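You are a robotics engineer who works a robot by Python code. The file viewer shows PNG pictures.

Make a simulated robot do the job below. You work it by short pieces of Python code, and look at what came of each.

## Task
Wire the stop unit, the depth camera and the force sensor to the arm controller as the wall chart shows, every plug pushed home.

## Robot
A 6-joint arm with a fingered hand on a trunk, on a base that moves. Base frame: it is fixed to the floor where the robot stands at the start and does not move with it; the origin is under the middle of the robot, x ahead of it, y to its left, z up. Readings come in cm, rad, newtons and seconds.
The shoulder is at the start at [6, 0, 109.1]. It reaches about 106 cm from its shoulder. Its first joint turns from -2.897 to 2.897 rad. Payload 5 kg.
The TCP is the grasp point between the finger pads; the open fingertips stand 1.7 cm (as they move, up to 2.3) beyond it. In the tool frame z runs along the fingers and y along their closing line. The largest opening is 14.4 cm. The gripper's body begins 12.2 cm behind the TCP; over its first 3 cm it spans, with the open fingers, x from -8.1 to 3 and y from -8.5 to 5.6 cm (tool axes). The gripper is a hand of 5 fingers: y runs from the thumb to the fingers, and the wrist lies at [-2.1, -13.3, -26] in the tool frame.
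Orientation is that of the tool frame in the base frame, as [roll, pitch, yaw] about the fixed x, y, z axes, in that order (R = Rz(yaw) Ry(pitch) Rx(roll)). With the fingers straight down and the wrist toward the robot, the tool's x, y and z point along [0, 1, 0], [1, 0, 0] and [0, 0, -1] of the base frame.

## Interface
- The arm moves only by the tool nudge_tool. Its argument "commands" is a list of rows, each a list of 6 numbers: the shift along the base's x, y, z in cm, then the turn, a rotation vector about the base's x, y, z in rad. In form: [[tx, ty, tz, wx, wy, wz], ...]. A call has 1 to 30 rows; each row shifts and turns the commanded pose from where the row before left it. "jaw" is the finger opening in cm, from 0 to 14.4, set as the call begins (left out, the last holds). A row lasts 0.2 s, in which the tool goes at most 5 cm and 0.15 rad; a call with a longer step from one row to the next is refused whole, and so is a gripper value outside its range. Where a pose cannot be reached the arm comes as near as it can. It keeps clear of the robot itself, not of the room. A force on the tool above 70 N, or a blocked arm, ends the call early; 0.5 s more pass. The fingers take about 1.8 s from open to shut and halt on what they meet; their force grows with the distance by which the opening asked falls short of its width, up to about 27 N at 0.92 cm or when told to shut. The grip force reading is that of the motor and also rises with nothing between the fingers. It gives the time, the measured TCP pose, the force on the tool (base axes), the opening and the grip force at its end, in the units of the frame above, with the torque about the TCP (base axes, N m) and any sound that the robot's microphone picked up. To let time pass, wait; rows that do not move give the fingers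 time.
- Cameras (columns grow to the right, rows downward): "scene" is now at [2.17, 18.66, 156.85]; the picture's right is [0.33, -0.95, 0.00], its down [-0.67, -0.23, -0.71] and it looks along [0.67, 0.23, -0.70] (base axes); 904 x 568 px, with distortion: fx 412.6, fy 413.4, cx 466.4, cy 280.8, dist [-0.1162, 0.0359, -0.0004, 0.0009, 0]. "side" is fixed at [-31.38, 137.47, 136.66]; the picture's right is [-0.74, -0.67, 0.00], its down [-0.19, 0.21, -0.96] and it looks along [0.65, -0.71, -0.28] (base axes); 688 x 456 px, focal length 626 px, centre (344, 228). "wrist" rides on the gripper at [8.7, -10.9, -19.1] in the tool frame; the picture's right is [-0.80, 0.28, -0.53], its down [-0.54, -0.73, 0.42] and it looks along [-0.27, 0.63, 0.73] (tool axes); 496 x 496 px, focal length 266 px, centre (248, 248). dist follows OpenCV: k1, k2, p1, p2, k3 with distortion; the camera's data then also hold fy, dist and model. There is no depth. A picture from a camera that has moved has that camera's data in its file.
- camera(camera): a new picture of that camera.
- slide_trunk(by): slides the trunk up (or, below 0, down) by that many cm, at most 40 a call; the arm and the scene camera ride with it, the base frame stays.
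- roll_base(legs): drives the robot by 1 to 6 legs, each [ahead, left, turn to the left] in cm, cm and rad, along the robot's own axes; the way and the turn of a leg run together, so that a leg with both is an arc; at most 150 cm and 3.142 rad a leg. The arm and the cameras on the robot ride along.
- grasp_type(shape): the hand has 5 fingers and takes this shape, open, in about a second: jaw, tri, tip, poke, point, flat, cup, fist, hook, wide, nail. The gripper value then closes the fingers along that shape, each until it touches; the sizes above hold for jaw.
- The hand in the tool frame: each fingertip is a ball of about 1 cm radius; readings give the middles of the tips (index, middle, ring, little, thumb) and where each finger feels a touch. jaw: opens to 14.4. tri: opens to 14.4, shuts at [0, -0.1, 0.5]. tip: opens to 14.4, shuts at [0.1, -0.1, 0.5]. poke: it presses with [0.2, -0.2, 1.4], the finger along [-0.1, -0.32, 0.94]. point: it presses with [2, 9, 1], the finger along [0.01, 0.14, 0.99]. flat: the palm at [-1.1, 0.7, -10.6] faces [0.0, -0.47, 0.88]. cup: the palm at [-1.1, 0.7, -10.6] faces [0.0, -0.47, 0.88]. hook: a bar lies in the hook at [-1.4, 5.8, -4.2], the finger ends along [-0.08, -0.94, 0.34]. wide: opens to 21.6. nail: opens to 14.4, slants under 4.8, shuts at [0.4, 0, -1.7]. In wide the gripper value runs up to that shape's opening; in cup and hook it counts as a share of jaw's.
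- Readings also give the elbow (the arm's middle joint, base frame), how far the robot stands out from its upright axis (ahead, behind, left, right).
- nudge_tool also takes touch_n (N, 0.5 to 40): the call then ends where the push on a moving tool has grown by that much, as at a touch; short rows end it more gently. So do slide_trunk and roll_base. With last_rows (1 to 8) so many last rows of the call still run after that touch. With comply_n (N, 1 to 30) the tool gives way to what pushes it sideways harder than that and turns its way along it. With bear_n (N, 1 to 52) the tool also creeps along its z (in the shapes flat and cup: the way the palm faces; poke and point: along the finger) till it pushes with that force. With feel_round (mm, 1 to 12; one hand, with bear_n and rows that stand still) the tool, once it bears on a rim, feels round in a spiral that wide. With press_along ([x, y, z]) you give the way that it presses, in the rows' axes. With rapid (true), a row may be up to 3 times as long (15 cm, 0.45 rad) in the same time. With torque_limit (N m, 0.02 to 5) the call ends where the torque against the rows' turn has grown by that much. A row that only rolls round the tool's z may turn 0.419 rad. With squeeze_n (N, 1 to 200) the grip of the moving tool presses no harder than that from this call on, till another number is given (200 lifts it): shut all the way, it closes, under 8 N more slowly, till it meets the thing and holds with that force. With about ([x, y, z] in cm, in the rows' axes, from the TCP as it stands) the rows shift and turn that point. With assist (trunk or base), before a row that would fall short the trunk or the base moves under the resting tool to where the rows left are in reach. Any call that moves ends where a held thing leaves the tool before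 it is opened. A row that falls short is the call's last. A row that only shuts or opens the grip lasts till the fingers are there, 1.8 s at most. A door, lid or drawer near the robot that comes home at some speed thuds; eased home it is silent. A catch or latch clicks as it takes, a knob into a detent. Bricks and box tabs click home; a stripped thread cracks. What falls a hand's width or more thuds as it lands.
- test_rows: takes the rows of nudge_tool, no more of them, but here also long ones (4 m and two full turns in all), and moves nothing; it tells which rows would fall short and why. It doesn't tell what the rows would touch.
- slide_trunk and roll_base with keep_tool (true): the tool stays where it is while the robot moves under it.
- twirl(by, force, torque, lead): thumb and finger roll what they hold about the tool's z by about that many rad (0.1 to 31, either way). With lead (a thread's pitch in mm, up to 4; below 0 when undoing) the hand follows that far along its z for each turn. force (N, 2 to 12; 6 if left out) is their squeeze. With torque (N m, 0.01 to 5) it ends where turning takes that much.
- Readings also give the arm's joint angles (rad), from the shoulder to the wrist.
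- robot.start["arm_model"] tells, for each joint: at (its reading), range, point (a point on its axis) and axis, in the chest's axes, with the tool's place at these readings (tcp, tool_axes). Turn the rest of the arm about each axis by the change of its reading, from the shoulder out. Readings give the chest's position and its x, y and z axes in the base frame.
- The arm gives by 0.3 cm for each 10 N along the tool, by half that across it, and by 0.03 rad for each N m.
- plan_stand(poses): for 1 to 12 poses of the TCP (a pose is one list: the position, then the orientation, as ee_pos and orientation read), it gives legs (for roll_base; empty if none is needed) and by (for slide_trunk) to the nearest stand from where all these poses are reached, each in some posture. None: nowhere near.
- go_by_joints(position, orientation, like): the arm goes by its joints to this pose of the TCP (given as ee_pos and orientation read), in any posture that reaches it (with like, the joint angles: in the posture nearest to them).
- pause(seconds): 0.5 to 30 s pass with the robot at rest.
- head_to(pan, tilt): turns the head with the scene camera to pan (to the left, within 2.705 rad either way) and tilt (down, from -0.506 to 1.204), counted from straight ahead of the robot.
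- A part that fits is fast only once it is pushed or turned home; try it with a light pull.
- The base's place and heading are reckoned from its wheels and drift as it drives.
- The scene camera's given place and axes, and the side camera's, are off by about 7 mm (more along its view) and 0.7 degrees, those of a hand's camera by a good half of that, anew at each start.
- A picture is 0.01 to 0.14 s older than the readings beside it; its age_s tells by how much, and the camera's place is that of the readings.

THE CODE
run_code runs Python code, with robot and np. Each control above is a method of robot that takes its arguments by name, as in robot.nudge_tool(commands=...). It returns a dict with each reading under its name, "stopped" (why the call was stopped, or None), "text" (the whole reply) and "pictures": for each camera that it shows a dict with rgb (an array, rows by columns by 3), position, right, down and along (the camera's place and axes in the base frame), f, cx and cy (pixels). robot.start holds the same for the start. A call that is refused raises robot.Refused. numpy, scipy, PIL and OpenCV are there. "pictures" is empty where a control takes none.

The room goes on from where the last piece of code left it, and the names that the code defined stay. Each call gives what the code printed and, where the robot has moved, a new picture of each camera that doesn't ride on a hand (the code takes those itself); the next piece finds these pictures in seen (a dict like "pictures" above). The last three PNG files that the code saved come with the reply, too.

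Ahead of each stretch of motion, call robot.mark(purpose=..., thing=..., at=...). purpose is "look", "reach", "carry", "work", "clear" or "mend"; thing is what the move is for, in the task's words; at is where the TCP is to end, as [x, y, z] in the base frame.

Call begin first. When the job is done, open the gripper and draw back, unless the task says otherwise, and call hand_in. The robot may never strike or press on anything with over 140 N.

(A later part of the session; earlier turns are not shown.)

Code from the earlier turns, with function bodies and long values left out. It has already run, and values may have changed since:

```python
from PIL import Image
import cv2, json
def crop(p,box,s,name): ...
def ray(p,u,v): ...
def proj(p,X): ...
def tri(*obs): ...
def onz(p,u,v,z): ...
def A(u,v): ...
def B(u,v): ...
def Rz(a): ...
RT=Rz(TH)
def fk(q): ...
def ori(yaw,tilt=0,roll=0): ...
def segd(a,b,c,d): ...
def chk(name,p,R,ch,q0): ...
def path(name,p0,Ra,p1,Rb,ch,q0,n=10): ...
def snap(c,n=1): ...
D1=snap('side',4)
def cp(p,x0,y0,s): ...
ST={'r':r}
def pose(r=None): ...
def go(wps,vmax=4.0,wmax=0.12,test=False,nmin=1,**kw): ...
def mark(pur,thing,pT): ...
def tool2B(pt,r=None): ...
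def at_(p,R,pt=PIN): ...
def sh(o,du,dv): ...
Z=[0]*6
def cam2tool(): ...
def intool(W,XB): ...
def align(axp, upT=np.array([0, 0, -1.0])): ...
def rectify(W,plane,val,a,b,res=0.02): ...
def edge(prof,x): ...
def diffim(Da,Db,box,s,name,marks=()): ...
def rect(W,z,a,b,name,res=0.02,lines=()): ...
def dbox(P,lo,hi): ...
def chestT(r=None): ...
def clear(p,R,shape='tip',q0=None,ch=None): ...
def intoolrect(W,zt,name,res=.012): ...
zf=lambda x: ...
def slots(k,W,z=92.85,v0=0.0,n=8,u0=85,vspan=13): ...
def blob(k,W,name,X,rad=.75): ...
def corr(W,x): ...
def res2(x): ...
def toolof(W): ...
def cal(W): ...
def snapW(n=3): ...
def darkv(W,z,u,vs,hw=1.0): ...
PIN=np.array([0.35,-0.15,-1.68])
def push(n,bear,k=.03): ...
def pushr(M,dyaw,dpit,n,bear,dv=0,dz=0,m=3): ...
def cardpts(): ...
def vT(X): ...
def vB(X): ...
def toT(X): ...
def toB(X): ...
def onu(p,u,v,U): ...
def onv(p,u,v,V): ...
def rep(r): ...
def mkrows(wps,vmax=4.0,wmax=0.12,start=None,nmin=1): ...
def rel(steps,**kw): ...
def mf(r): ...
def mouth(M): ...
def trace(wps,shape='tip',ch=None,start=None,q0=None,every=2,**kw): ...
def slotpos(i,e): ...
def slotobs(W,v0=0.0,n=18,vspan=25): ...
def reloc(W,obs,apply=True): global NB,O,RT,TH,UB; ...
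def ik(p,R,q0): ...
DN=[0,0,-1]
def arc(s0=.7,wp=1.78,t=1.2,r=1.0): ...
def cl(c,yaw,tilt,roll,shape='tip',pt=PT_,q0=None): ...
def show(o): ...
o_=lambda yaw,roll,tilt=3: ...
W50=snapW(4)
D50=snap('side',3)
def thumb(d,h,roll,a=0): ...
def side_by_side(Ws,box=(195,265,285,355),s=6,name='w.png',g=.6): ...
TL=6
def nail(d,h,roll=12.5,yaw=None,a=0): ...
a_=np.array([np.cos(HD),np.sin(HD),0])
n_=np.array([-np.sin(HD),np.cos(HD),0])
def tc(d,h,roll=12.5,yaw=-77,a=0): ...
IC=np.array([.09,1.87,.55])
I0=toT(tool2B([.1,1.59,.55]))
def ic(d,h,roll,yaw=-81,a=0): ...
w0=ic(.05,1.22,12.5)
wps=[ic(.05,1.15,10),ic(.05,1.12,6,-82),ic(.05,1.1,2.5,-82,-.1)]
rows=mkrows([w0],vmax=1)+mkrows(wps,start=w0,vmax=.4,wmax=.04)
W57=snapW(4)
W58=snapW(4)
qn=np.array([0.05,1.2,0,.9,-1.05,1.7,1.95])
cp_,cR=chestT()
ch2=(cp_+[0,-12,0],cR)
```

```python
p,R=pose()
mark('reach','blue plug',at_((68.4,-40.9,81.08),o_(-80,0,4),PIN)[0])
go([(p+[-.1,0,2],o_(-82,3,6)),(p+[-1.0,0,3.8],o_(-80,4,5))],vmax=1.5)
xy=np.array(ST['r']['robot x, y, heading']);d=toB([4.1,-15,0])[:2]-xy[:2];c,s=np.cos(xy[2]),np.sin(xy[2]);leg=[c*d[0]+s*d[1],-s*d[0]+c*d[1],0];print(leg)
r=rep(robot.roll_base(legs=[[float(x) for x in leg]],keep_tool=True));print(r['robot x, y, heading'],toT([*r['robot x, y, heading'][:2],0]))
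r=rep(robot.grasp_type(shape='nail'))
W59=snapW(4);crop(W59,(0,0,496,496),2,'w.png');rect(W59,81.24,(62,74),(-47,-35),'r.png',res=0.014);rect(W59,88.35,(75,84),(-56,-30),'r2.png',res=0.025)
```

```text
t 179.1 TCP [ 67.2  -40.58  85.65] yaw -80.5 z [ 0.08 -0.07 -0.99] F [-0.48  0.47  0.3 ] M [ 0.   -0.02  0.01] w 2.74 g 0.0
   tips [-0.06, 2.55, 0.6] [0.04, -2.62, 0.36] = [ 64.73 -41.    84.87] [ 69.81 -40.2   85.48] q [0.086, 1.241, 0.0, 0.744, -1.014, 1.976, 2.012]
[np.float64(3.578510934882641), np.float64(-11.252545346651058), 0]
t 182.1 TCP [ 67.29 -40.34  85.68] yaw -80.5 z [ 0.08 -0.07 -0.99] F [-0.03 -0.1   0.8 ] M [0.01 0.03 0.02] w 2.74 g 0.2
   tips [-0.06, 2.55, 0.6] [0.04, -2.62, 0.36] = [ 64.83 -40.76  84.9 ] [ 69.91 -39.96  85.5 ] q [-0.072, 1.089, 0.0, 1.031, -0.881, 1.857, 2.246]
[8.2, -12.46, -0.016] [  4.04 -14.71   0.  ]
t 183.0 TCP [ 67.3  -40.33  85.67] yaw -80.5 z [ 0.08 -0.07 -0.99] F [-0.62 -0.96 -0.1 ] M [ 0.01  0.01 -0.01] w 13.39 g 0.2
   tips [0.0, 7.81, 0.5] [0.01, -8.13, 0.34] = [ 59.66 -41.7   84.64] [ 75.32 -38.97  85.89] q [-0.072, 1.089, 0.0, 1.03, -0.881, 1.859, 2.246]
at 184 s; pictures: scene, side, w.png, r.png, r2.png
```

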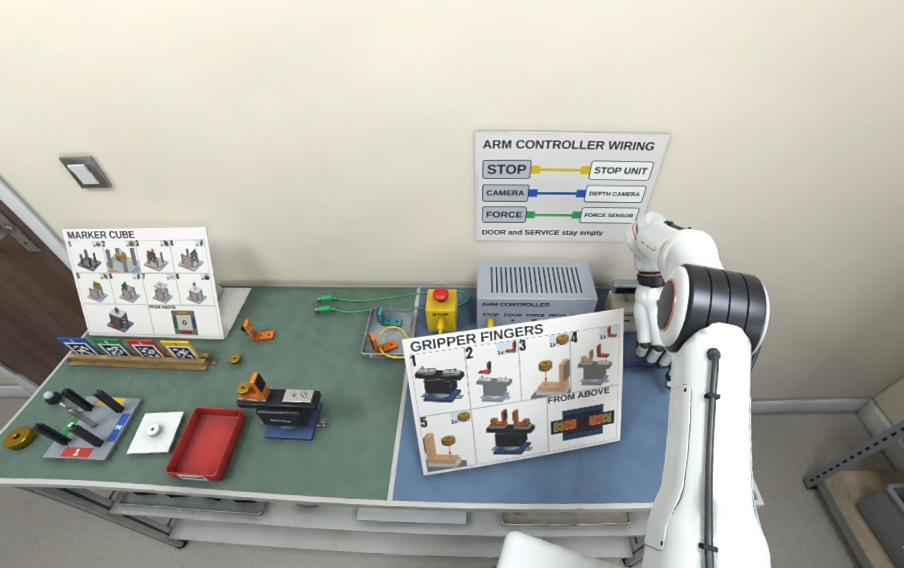

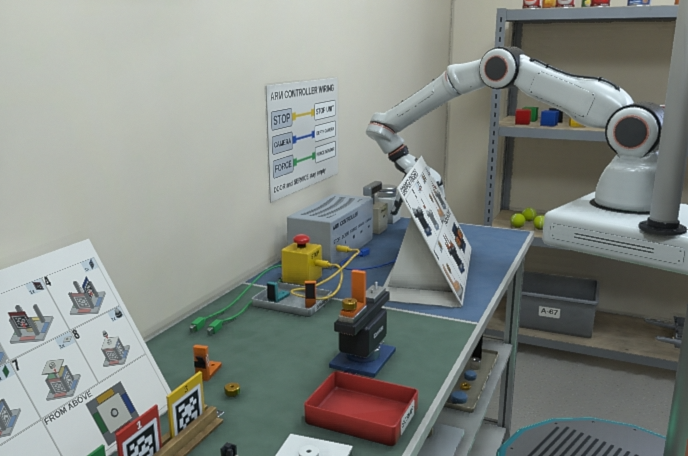

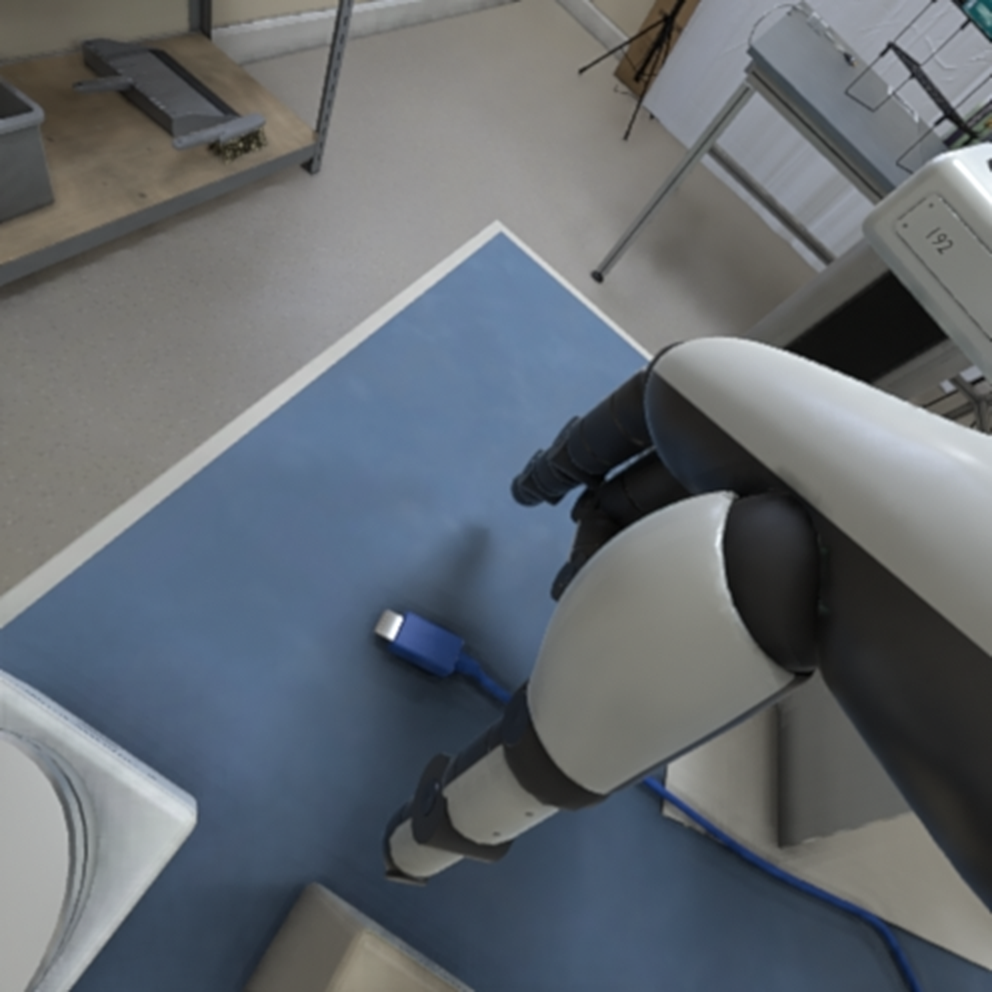

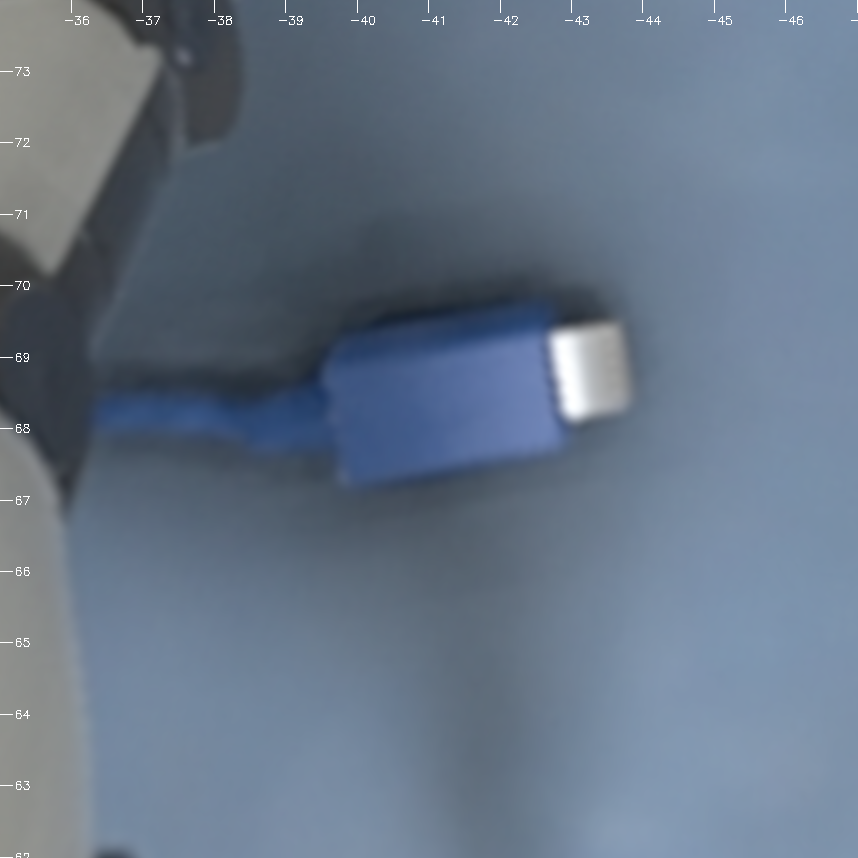

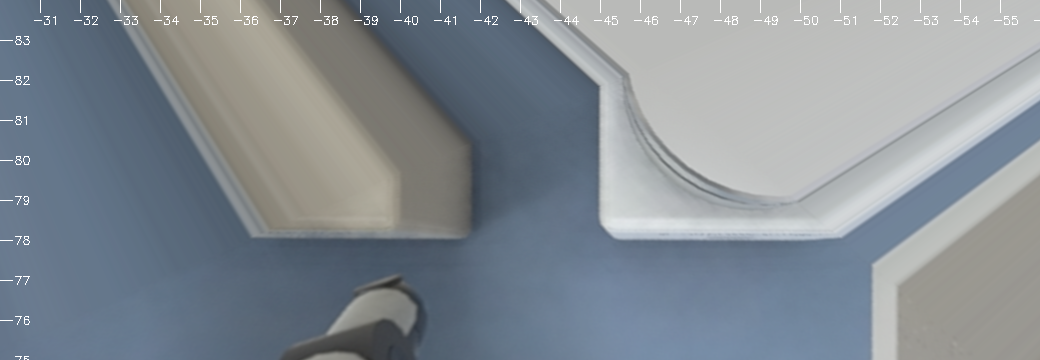

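```python
G=np.array([68.22,-40.95,81.1]);Rg=o_(-81.4,0,4)
pg,_=at_(G,Rg,PIN);print(pg)
rows=mkrows([(pg+[-.2,0,4.2],Rg)],vmax=.45,nmin=7);rows+=mkrows([(pg+[0,0,2],Rg),(pg+[0,0,.55],Rg)],start=(pg+[-.2,0,4.2],Rg),vmax=1.0)
r=rep(robot.nudge_tool(commands=rows,jaw=3.0))
W60=snapW(4);rect(W60,81.24,(63,73),(-46,-36),'r.png',res=0.012)
```

```text
[ 68.04 -40.74  79.4 ]
t 186.4 TCP [ 68.04 -40.82  80.04] yaw -81.3 z [ 0.01 -0.07 -1.  ] F [-0.07  0.76  0.1 ] M [ 0.04 -0.02  0.  ] w 2.8 g 0.1
   tips [0.36, 2.52, -1.53] [0.33, -2.69, -1.83] = [ 65.59 -41.44  81.6 ] [ 70.74 -40.61  81.88] q [-0.07, 1.325, 0.0, 0.754, -0.969, 2.019, 2.157]
at 186 s; pictures: scene, side, r.png
```

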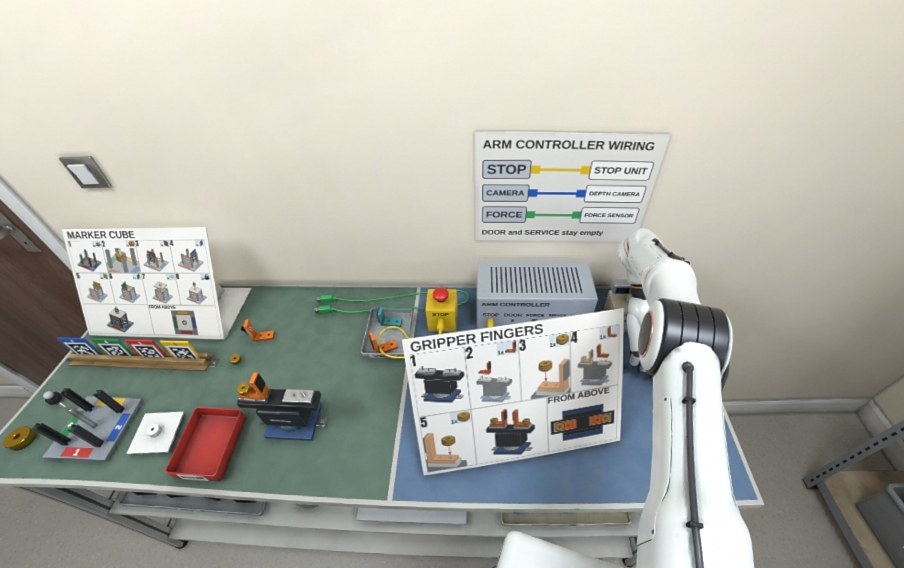

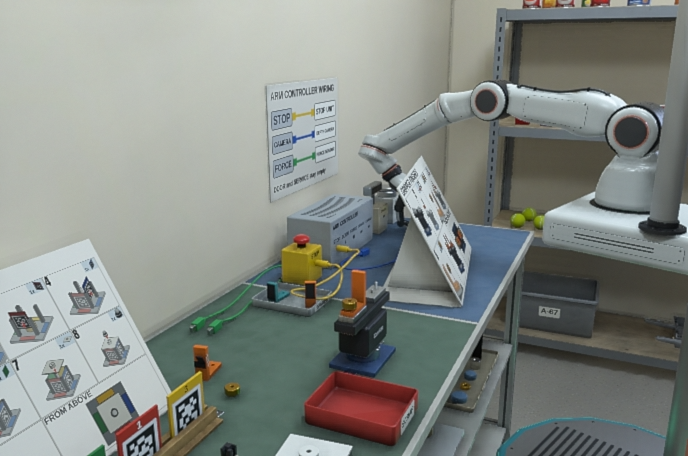

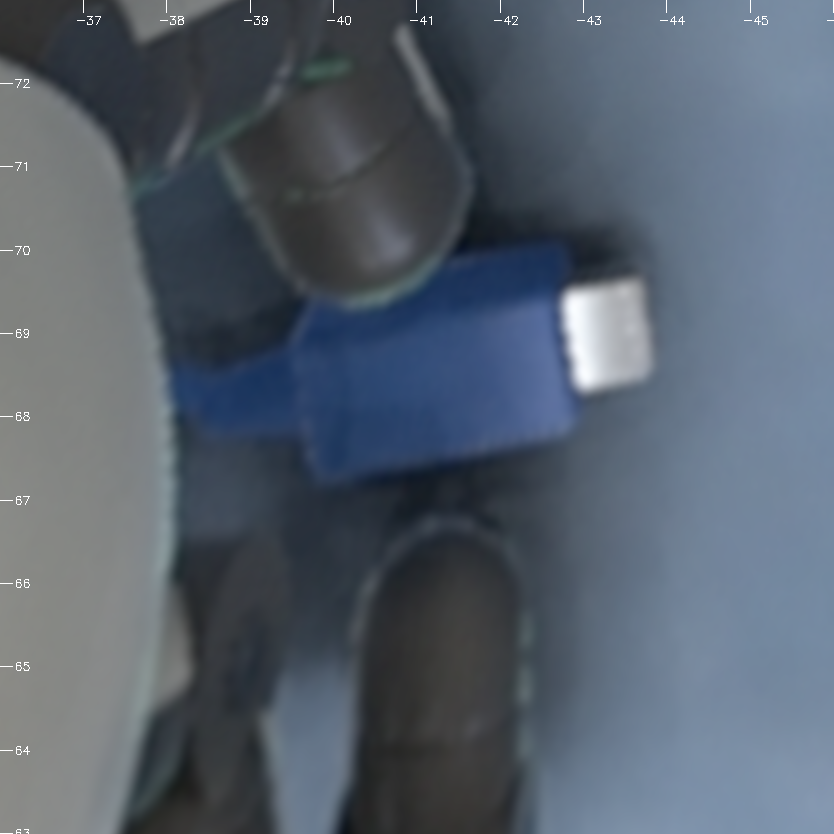

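```python
Rg=o_(-81.4,-1.3,4);pg,_=at_(G+[.03,0,.05],Rg,PIN)
rows=mkrows([(pg,Rg)],vmax=.3)+[Z]*4
r=rep(robot.nudge_tool(commands=rows,bear_n=3,press_along=DN));print(mf(r))
if mf(r)[2]>1.5:
    r=rep(robot.nudge_tool(commands=[Z]*4,jaw=0,squeeze_n=7,bear_n=2.5,press_along=DN));print(mf(r))
W61=snapW(4);rect(W61,81.24,(63,73),(-46,-36),'r.png',res=0.012)
```

```text
t 188.1 TCP [ 68.15 -40.78  79.43] yaw -81.3 z [-0.   -0.07 -1.  ] F [-0.6   0.09  4.8 ] M [ 0.01  0.03 -0.01] w 3.06 g 0.1
   tips [0.22, 2.61, -1.57] [0.32, -2.59, -1.84] = [ 65.61 -41.28  81.05] [ 70.77 -40.58  81.25] q [-0.072, 1.363, 0.0, 0.7, -0.991, 2.065, 2.124]
   > touch: [[0.74, 2.01, -0.47], -, -, -, [-0.21, -1.79, -0.66]]
[-0.04  0.03  4.07]
t 189.4 TCP [ 68.13 -40.71  79.33] yaw -81.3 z [-0.01 -0.07 -1.  ] F [-1.14  0.05  1.  ] M [0.01 0.04 0.  ] w 1.39 g 7.3
   tips [0.39, 1.62, -1.59] [0.43, -2.04, -1.76] = [ 66.6  -41.23  80.97] [ 70.22 -40.71  81.08] q [-0.072, 1.363, 0.0, 0.703, -0.991, 2.063, 2.126]
   > touch: [[0.6, 0.75, -1.32], -, -, -, [0.29, -1.0, -1.86]]
[-0.73 -0.04  2.77]
at 189 s; pictures: scene, side, r.png
```

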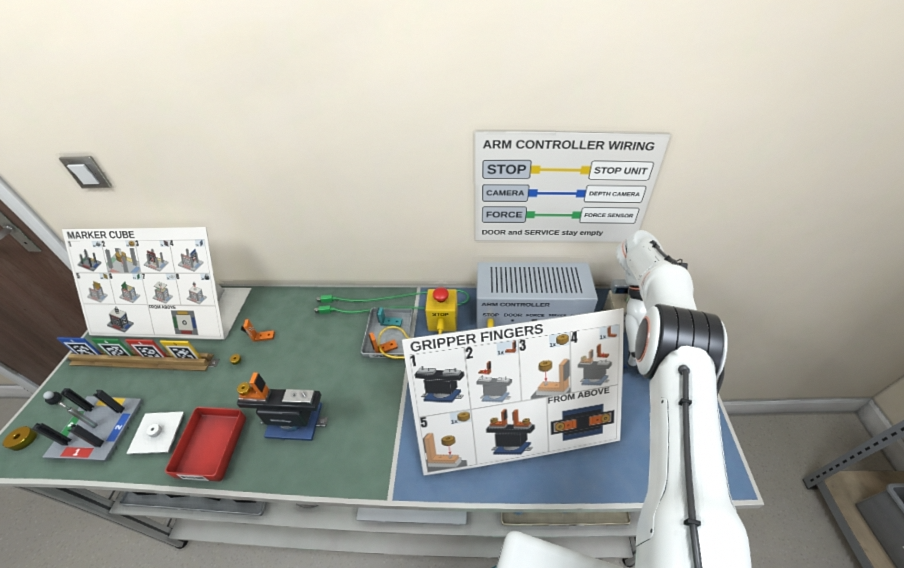

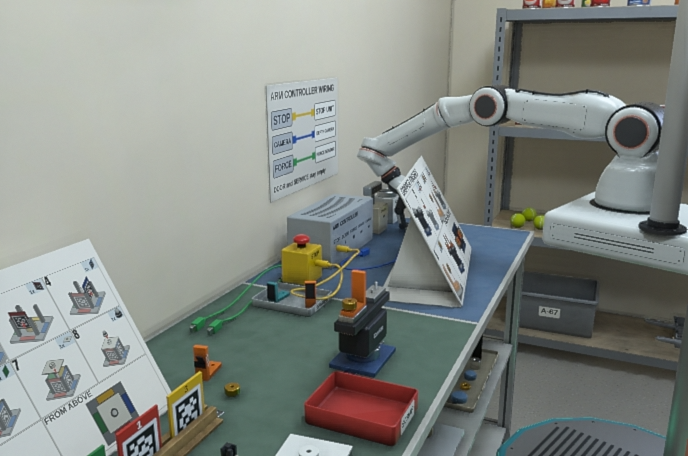

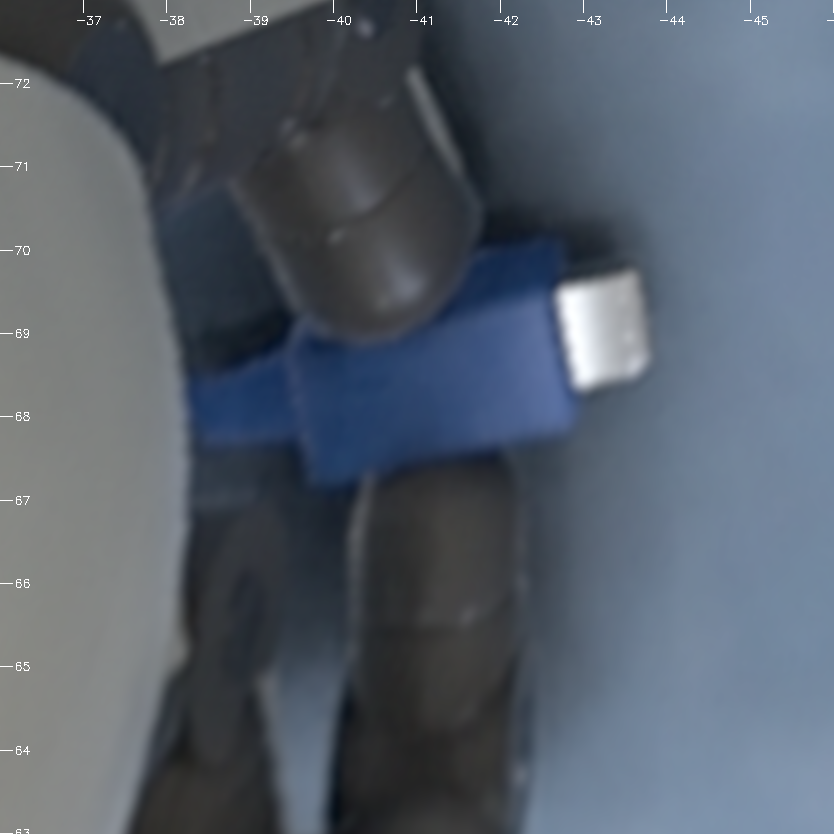

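```python
r=rep(robot.nudge_tool(commands=[Z]*2,jaw=0,squeeze_n=22))
W62=snapW(6);r62=r
mark('carry','blue plug to the depth camera',at_((74.7,-36.1,85.4),o_(0,0,4),PIN)[0])
r=rel([[0,0,.4],[0,0,.7],[0,0,.5]])
W63=snapW(6)
side_by_side([W61,W62,W63],box=(195,260,285,350),s=7)
rect(W62,81.24,(65,72),(-45,-38),'r.png',res=0.008)
```

```text
t 190.3 TCP [ 68.14 -40.67  79.28] yaw -81.3 z [-0.01 -0.07 -1.  ] F [-0.55  0.59  0.5 ] M [-0.   -0.01 -0.01] w 1.21 g 21.8
   tips [0.51, 1.51, -1.62] [0.29, -1.75, -1.89] = [ 66.74 -41.29  80.95] [ 69.93 -40.57  81.16] q [-0.073, 1.363, 0.0, 0.702, -0.991, 2.063, 2.126]
   > touch: [[0.45, 0.78, -1.6], -, -, -, [0.27, -0.96, -1.82]]
t 191.4 TCP [ 68.1  -40.71  80.95] yaw -81.1 z [-0.01 -0.07 -1.  ] F [-0.38 -0.2  -0.8 ] M [0.04 0.03 0.  ] w 1.2 g 22.1
   tips [0.51, 1.51, -1.62] [0.29, -1.85, -1.72] = [ 66.71 -41.33  82.63] [ 69.99 -40.6   82.64] q [-0.072, 1.34, 0.0, 0.709, -1.012, 2.094, 2.101]
   > touch: [[0.46, 0.73, -1.67], -, -, -, [0.31, -0.98, -1.78]]
at 191 s; pictures: scene, side, w.png, r.png
```

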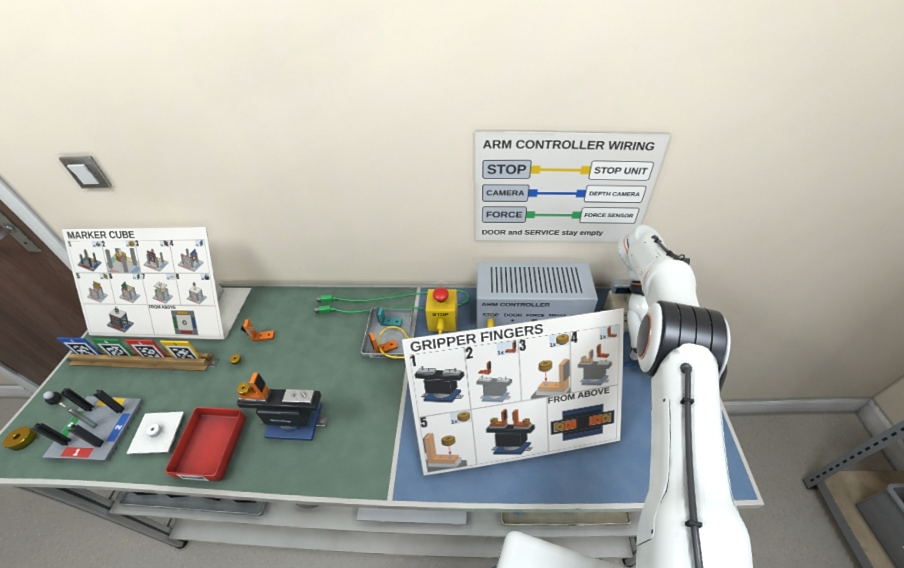

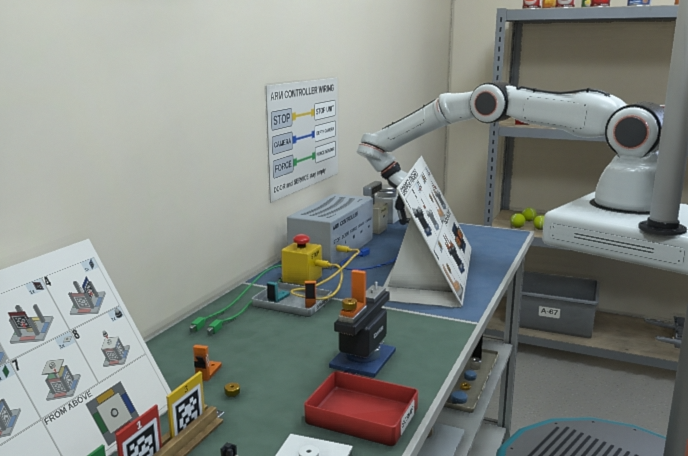

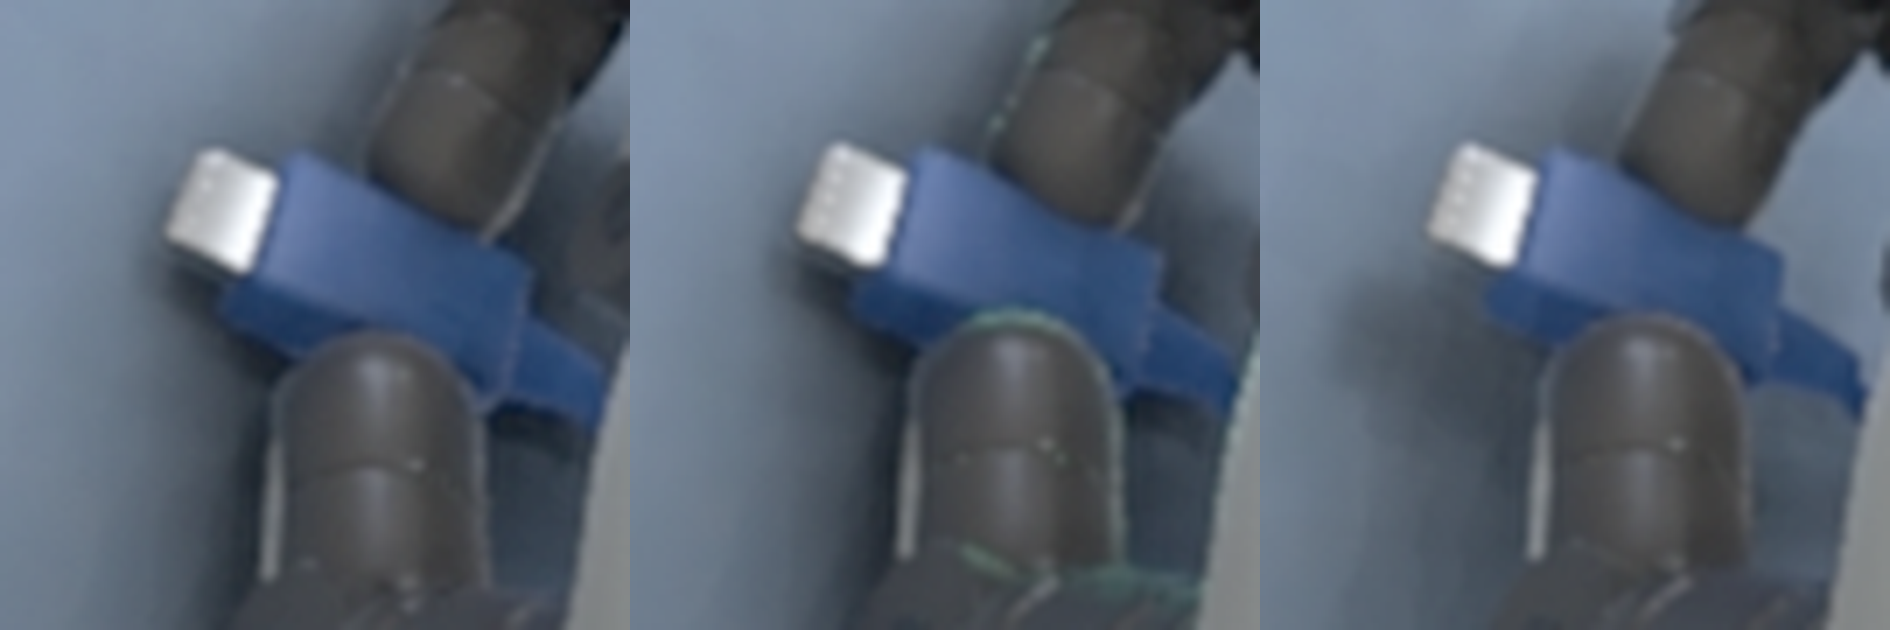

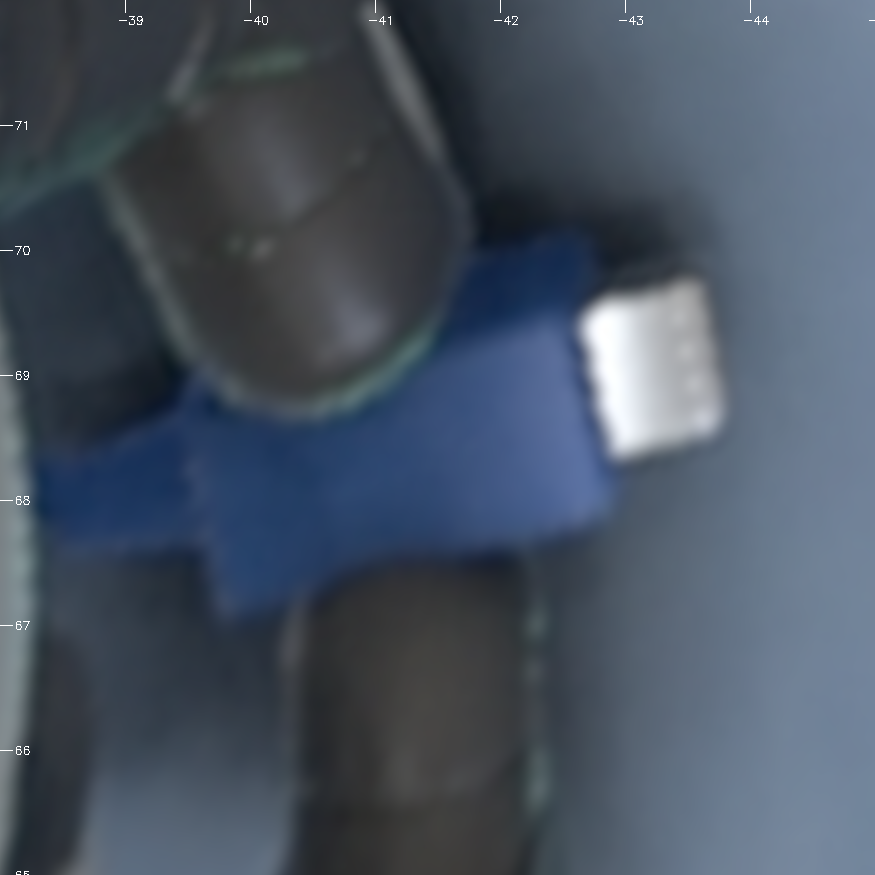

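```python
from scipy.ndimage import map_coordinates
from scipy.optimize import least_squares
# plug frame: origin at middle of the body's front face, x along nose, y left, z up
def pl_edges(dm):
    L,w,t,nl,nw,nt=dm
    E={'far_f':([-.1,-w/2,t/2],[-.8,-w/2,t/2]),'far_r':([-2.65,-w/2,t/2],[-L+.1,-w/2,t/2]),
       'near_top':([-.15,w/2,t/2],[-1.0,w/2,t/2]),'near_bot':([-.1,w/2,-t/2],[-.8,w/2,-t/2]),
       'rear':([-L,-w/2+.1,t/2],[-L,-w/2+.6,t/2]),'front':([0,-nw/2+.25,t/2],[0,nw/2-.05,t/2]),
       'nfar':([.2,-nw/2,nt/2],[nl-.3,-nw/2,nt/2]),'nnear':([.1,nw/2,nt/2],[nl-.3,nw/2,nt/2]),'nfront':([nl,-nw/2+.25,nt/2-.1],[nl,nw/2-.25,nt/2-.1])}
    return {k:np.array(v,float) for k,v in E.items()}
def wire(dm):
    L,w,t,nl,nw,nt=dm;out=[]
    for (x0,x1,a,b) in ((-L,0,w/2,t/2),(0,nl,nw/2,nt/2)):
        c=[(a,b),(-a,b),(-a,-b),(a,-b)]
        for i in range(4):
            j=(i+1)%4
            if i==2: continue
            out+=[([x0,*c[i]],[x1,*c[i]])]
        out+=[([x,*c[0]],[x,*c[1]]) for x in (x0,x1)]+[([x,*c[0]],[x,*c[3]]) for x in (x0,x1)]
    return np.array(out,float)
def drawplug(W,P,Rp,dm,box=(195,260,285,350),s=9,g=.6):
    im=np.array(Image.fromarray((255*(W['rgb']/255.)**g).astype(np.uint8)).crop(box).resize(((box[2]-box[0])*s,(box[3]-box[1])*s),Image.BICUBIC))
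    for e in wire(dm):
        uv=(proj(W,toB(e@Rp.T+P))+.5-box[:2])*s
        cv2.line(im,tuple((uv[0]*16).astype(int)),tuple((uv[1]*16).astype(int)),(255,60,0),1,cv2.LINE_AA,4)
    return im
DM=(3.15,1.7,1.2,1.05,1.25,.5)
P59=np.array([68.5,-42.78,80.64]);P62=np.array([68.65,-42.71,80.64])
Image.fromarray(np.concatenate([drawplug(W59,P59,Rz(np.radians(-81.4)),DM,box=(175,285,255,365),s=10)[:800],drawplug(W62,P62,Rz(np.radians(-76.6)),DM,box=(205,265,285,345),s=10)],1)).save('w.png')
```

```text
at 191 s; pictures: w.png
```

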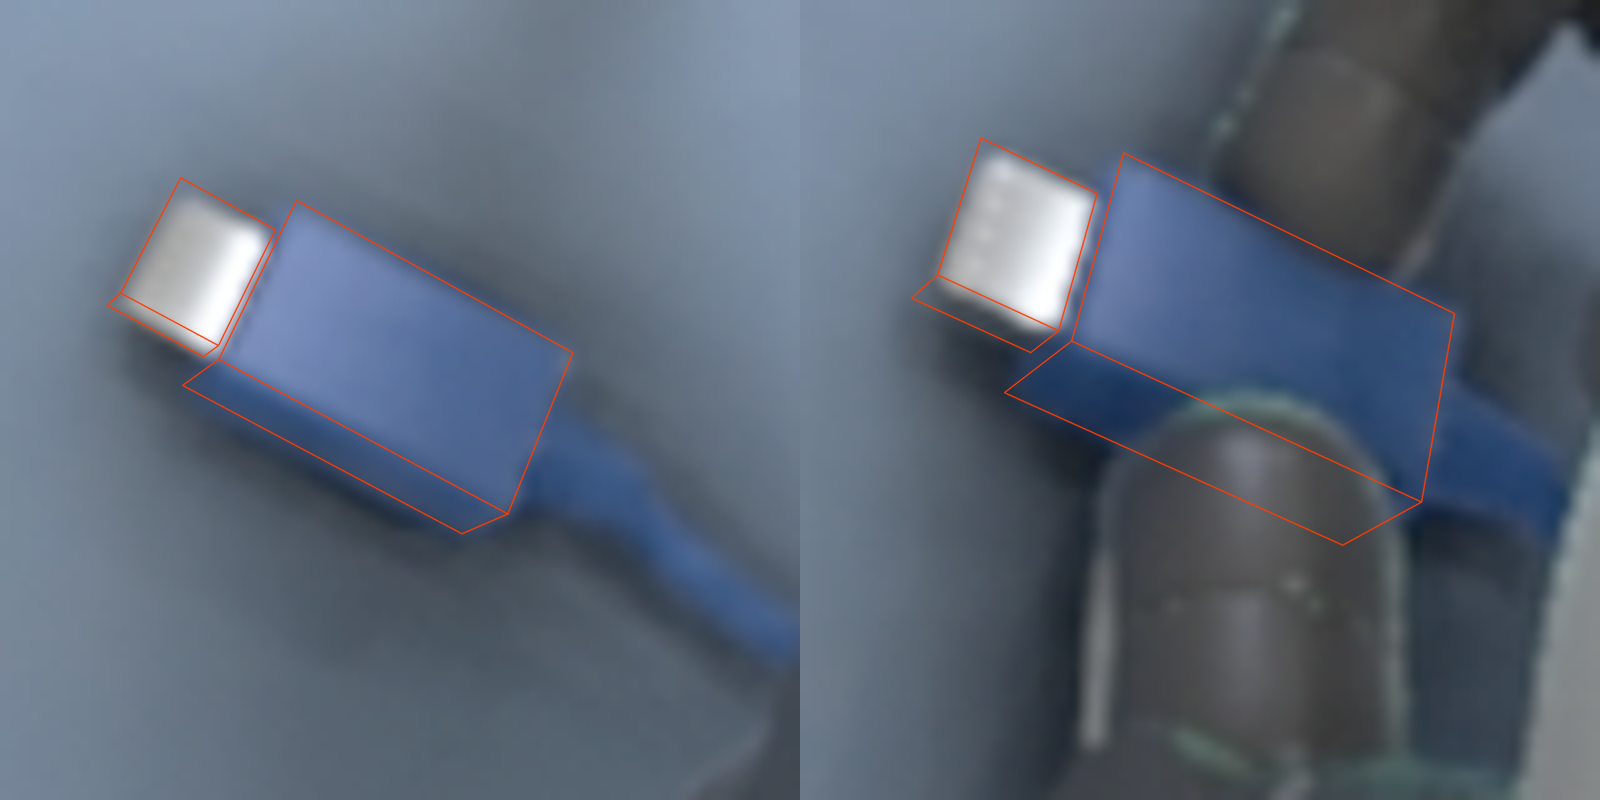

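```python
def setplug(W,P,Rp,nl=1.05):
    t,Rb=toolof(W);Rt=RT.T@Rb;pt=toT(t)
    return Rt.T@(P-pt),Rt.T@Rp          # plug origin and axes in the tool frame
Rp62=Rz(np.radians(-76.6));PO,PR=setplug(W62,P62+Rp62@[0,.05,0],Rp62)
TIP=PO+PR@[1.02,0,0];print(PO,TIP,PR.round(3))
Rins=PR.T;print('yaw',np.degrees(np.arctan2(Rins[1,0],Rins[0,0])),Rins[:,2])
tgt=at_((77.3,-36.1,85.0),Rins,TIP)
p,R=pose()
wps=[at_((69.3,-39.8,84.3),o_(-66,-1.3,4),PIN),at_((71.8,-38.3,85.3),o_(-42,-1.3,4),PIN),at_((73.6,-37,85.4),o_(-20,-1.3,4),PIN),tgt]
trace(wps,'nail',every=1,vmax=2,wmax=.11)
```

```text
[ 2.22 -0.32 -1.21] [ 3.23 -0.4  -1.14] [[ 0.99 -0.08  0.07]
 [-0.08 -1.    0.01]
 [ 0.07 -0.02 -1.  ]]
yaw -4.474161917832606 [ 0.07 -0.02 -1.  ]
0 [ 68.2 -40.6  81.2] [-0.08  1.32  0.    0.74 -1.01  2.07  2.1 ] err 0.0 card 5.6 29 box 2.8 18 wall 9.2
1 [ 68.5 -40.2  81.8] [-0.1   1.27  0.    0.81 -1.02  2.01  2.09] err 0.0 card 5.8 28 box 2.8 18 wall 9.5
2 [ 68.8 -39.8  82.4] [-0.12  1.23  0.    0.88 -1.02  1.93  2.07] err 0.0 card 5.9 28 box 2.7 18 wall 10.0
3 [ 69.3 -39.5  82.8] [-0.14  1.19  0.    0.94 -1.03  1.86  2.05] err 0.0 card 6.0 27 box 2.7 18 wall 10.4
4 [ 69.9 -39.1  83.1] [-0.16  1.16  0.    0.99 -1.04  1.8   2.03] err 0.0 card 6.1 26 box 2.6 18 wall 9.9
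5 [ 70.5 -38.8  83.4] [-0.17  1.13  0.    1.04 -1.05  1.73  2.01] err 0.0 card 6.1 26 box 2.4 19 wall 9.3
6 [ 71.1 -38.5  83.5] [-0.19  1.11  0.    1.09 -1.06  1.66  1.99] err 0.0 card 6.2 26 box 2.1 19 wall 8.9
7 [ 71.7 -38.2  83.6] [-0.2   1.08  0.    1.14 -1.07  1.58  1.97] err 0.0 card 6.1 25 box 1.9 19 wall 8.7
8 [ 72.2 -37.9  83.7] [-0.21  1.05  0.    1.19 -1.08  1.51  1.96] err 0.0 card 6.0 25 box 1.7 19 wall 8.6
9 [ 72.7 -37.6  83.7] [-0.22  1.02  0.    1.24 -1.1   1.43  1.95] err 0.0 card 5.7 24 box 1.7 19 wall 8.7
10 [ 73.1 -37.3  83.7] [-0.23  1.    0.    1.3  -1.11  1.34  1.94] err 0.0 card 5.3 24 box 1.7 19 wall 9.0
11 [ 73.5 -36.9  83.7] [-0.23  0.97  0.    1.35 -1.13  1.26  1.93] err 0.0 card 4.8 23 box 1.9 19 wall 9.4
12 [ 73.8 -36.6  83.7] [-0.23  0.94  0.    1.4  -1.15  1.17  1.92] err 0.0 card 4.2 1 box 2.2 19 wall 10.0
13 [ 74.  -36.4  83.7] [-0.23  0.92  0.    1.45 -1.17  1.1   1.91] err 0.0 card 3.5 1 box 2.5 19 wall 10.7
14 [ 74.1 -36.3  83.6] [-0.23  0.91  0.    1.47 -1.18  1.07  1.91] err 0.0 card 3.1 0 box 2.5 20 wall 10.9
at 191 s; pictures: none, as the robot has not moved
```

```python
mark('carry','blue plug to the depth camera',tgt[0])
r=go(wps,vmax=2,wmax=.11);print('tip',toT(tool2B(TIP)))
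W64=snapW(6);D64=snap('side',6);S64=snap('scene',4)
side_by_side([W63,W64],box=(195,260,285,350),s=7)
rect(W64,88.35,(72,83),(-43,-29),'r.png',res=0.015)
crop(D64,(350,170,430,250),11,'d.png')
```

```text
t 194.8 TCP [ 73.95 -36.18  83.51] yaw -4.6 z [ 0.07 -0.02 -1.  ] F [ 0.48 -0.47 -0.4 ] M [ 0.01 -0.03  0.01] w 1.2 g 22.1
   tips [0.51, 1.51, -1.62] [0.39, -1.86, -1.86] = [ 74.23 -37.7   85.18] [ 74.37 -34.32  85.37] q [-0.23, 0.913, 0.0, 1.468, -1.171, 1.063, 1.913]
   > touch: [[0.58, 0.81, -1.72], -, -, -, [0.41, -0.96, -1.75]]
tip [ 77.12 -36.02  84.86]
at 195 s; pictures: scene, side, w.png, r.png, d.png
```

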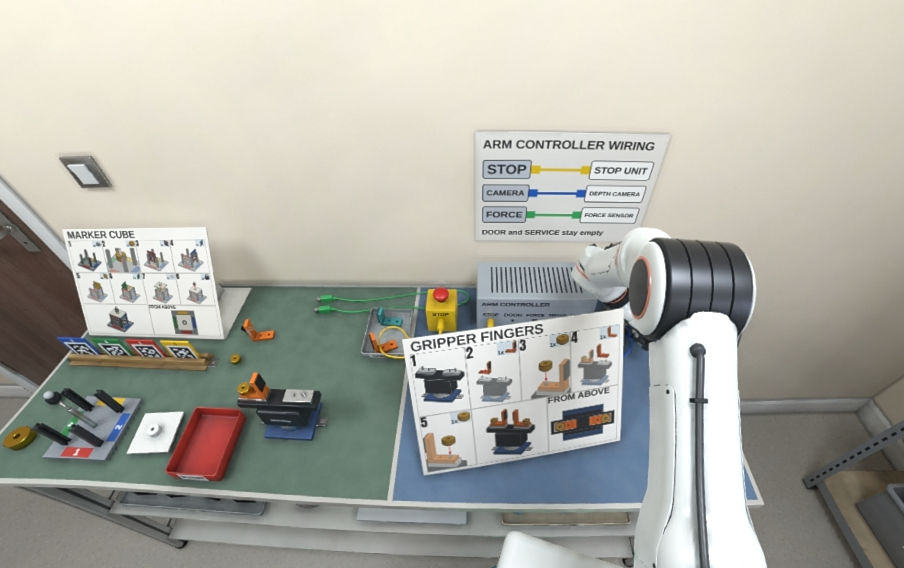

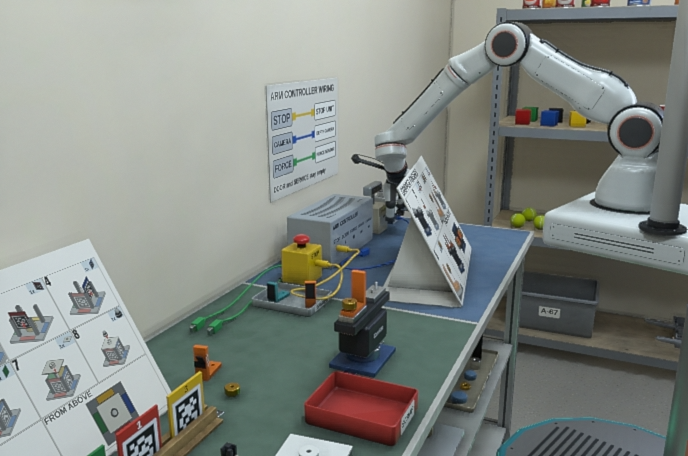

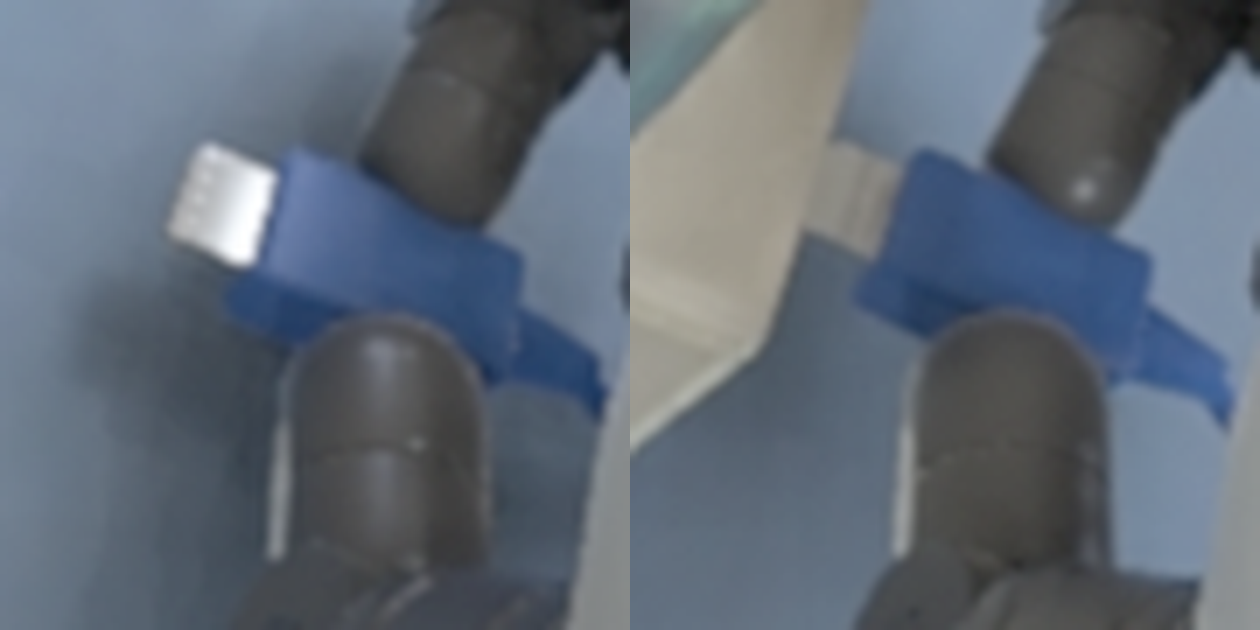

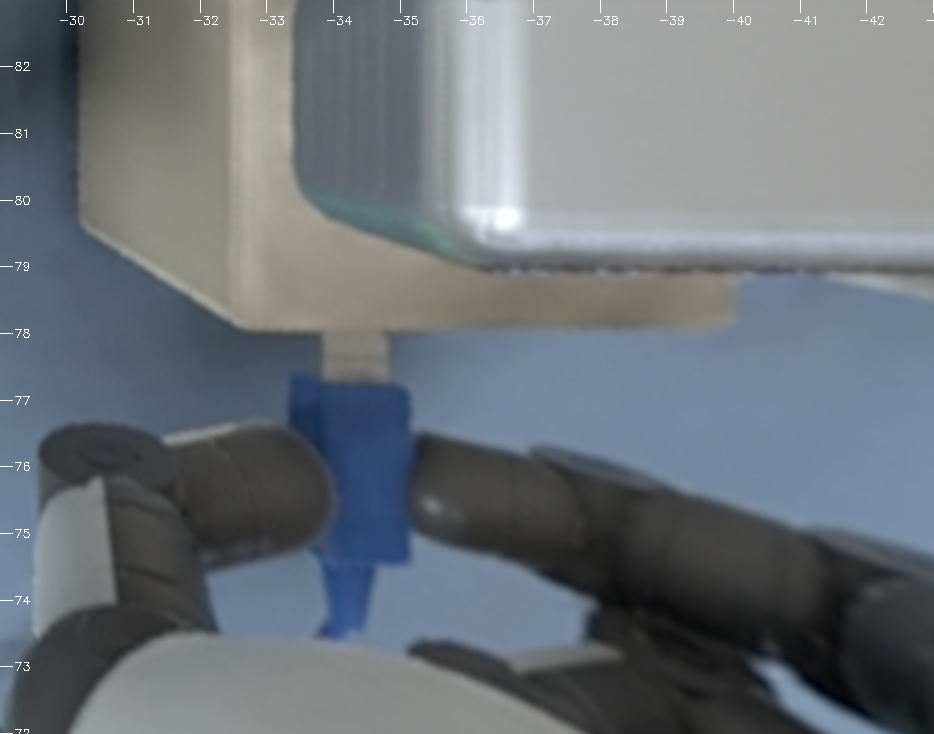

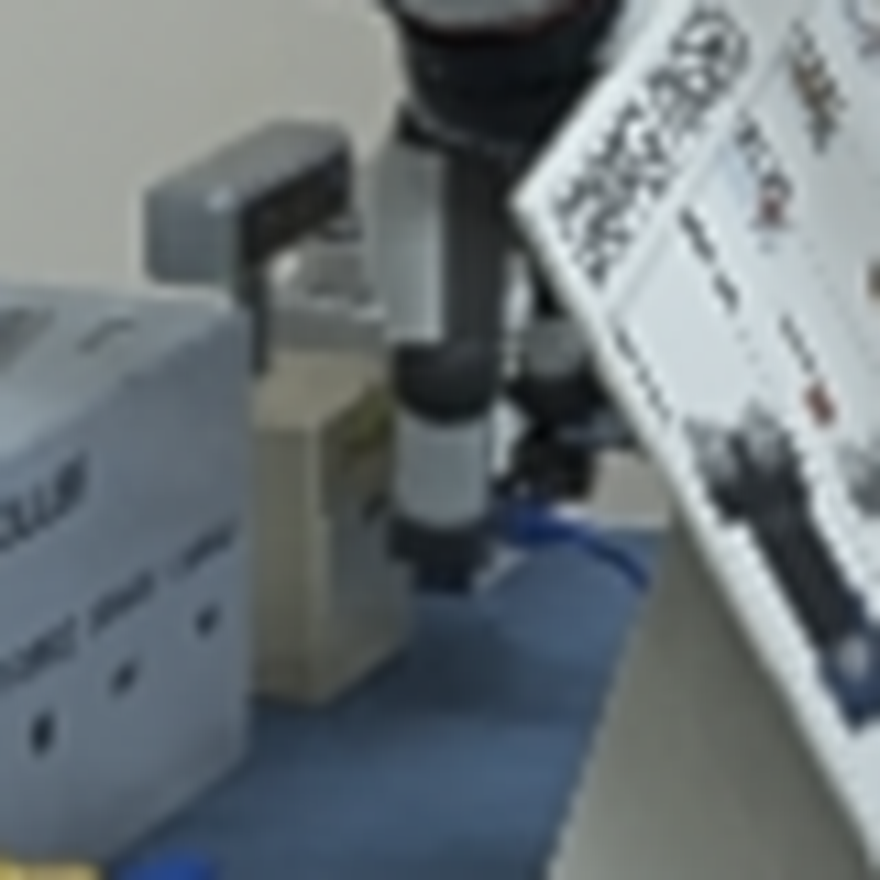

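```python
t,Rb=toolof(W64);print('tip by picture pose',toT(t+Rb@TIP),'cam',toT(W64['position']))
def prof(W,z,a,b,axis,res=.01):
    im,A,B=rectify(W,'z',z,a,b,res);g=im.astype(float)
    return (B,g.mean(0)) if axis=='v' else (A,g.mean(1))
def edges(x,y,k=3):
    from scipy.ndimage import gaussian_filter1d
    from scipy.signal import find_peaks
    d=np.linalg.norm(gaussian_filter1d(y,3,axis=0,order=1),axis=1);i,_=find_peaks(d,distance=10);i=i[np.argsort(-d[i])][:k]
    x=np.asarray(x);x=x if x.ndim==1 else (x[0] if x[0,0]!=x[0,-1] else x[:,0])
    return [(round(float(x[j]),2),round(float(d[j]),1)) for j in sorted(i)]
print('right top',edges(*prof(W64,88.35,(78.45,78.8),(-40.6,-39.4),'v')))
print('left top',edges(*prof(W64,88.35,(79,82),(-33.2,-32),'v')))
print('left bottom',edges(*prof(W64,80.04,(79,83),(-33.4,-31.8),'v')))
print('front top',edges(*prof(W64,88.35,(77.5,78.6),(-39,-36),'u')))
zt=toT(t+Rb@TIP)[2]
print('nose top plane',edges(*prof(W64,zt+.25,(76.3,76.8),(-37.2,-34.8),'v')))
print('W50 L,R',edges(*prof(W50,88.35,(78.5,78.8),(-33,-31.8),'v',),1),edges(*prof(W50,88.35,(78.5,78.8),(-40.4,-39.2),'v'),1))
Dd=snap('side',12)
def blob(D,c,r=3):
    g=D['rgb'].astype(float).mean(2);x0,y0=int(round(c[0])),int(round(c[1]));P=g[y0-r:y0+r+1,x0-r+1:x0+r];w=np.clip(np.median(P)-P-4,0,None);yy,xx=np.mgrid[y0-r:y0+r+1,x0-r+1:x0+r];return np.array([(w*xx).sum()/w.sum(),(w*yy).sum()/w.sum()]).round(2)
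for nm,v in [('STOP',-1.7),('DOOR',-7.2),('FORCE',-12.7),('SERV',-18.2),('CAM',-23.7),('depth',-36.1),('fs',-49.5)]:
    c=proj(D1,toB([78.35,v,84.97]))-[1.36,3.05];print(nm,c.round(2),blob(D1,c),blob(D50,c))
```

```text
tip by picture pose [ 77.16 -36.12  84.93] cam [ 82.14 -26.03 102.62]
right top [(-40.05, 1.2), (-39.48, 0.3)]
left top [(-32.96, 1.0), (-32.64, 2.3), (-32.45, 3.9)]
left bottom [(-32.96, 0.5), (-32.6, 3.4), (-32.15, 0.9)]
front top [(77.63, 0.2), (78.06, 3.2), (78.51, 0.3)]
nose top plane [(-36.94, 0.7), (-36.77, 2.6), (-35.58, 3.9)]
W50 L,R [(-32.37, 8.3)] [(-39.8, 7.5)]
STOP [336.68 246.87] [336.57 247.58] [337.41 249.18]
DOOR [345.3  241.08] [345.04 241.67] [344.99 241.9 ]
FORCE [353.44 235.62] [353.37 236.19] [353.4  236.19]
SERV [361.15 230.45] [360.85 231.09] [360.86 231.11]
CAM [368.46 225.55] [368.36 225.92] [368.38 225.92]
depth [383.61 215.38] [383.47 215.64] [383.47 215.64]
fs [398.2  205.59] [396.88 206.56] [397.62 205.94]
at 195 s; pictures: none, as the robot has not moved
```

```python
mark('work','blue plug into the depth camera',pose()[0]+[2,-.25,.1])
r=rel([[.3,-.15,.05],[.3,-.1,.04]]+[[.1,0,0]]*2+[[.08,0,0]]*11,touch_n=2.5)
W65=snapW(4);t,Rb=toolof(W65);print('tip by picture',toT(t+Rb@TIP))
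side_by_side([W64,W65],box=(195,260,285,350),s=7)
```

```text
t 196.8 TCP [ 74.86 -36.43  83.59] yaw -4.7 z [ 0.07 -0.02 -1.  ] F [-1.26 -0.02 -0.1 ] M [ 0.01 -0.01 -0.02] w 1.19 g 22.1
   tips [0.51, 1.51, -1.62] [0.49, -1.85, -1.72] = [ 75.13 -37.95  85.26] [ 75.38 -34.6   85.32] q [-0.229, 0.93, 0.0, 1.426, -1.164, 1.079, 1.888]
   > touch: [[0.49, 0.84, -1.71], -, -, -, [0.43, -1.0, -1.8]]
   > stopped in row 7: the force on the tool changed by as much as was asked; the commanded pose now lies on the row's line, as far along as the tool got
   plug tip [ 78.02 -36.28  84.95] mean F [-1.26 -0.02 -0.1 ]
tip by picture [ 78.12 -36.29  84.98]
at 197 s; pictures: scene, side, w.png
```

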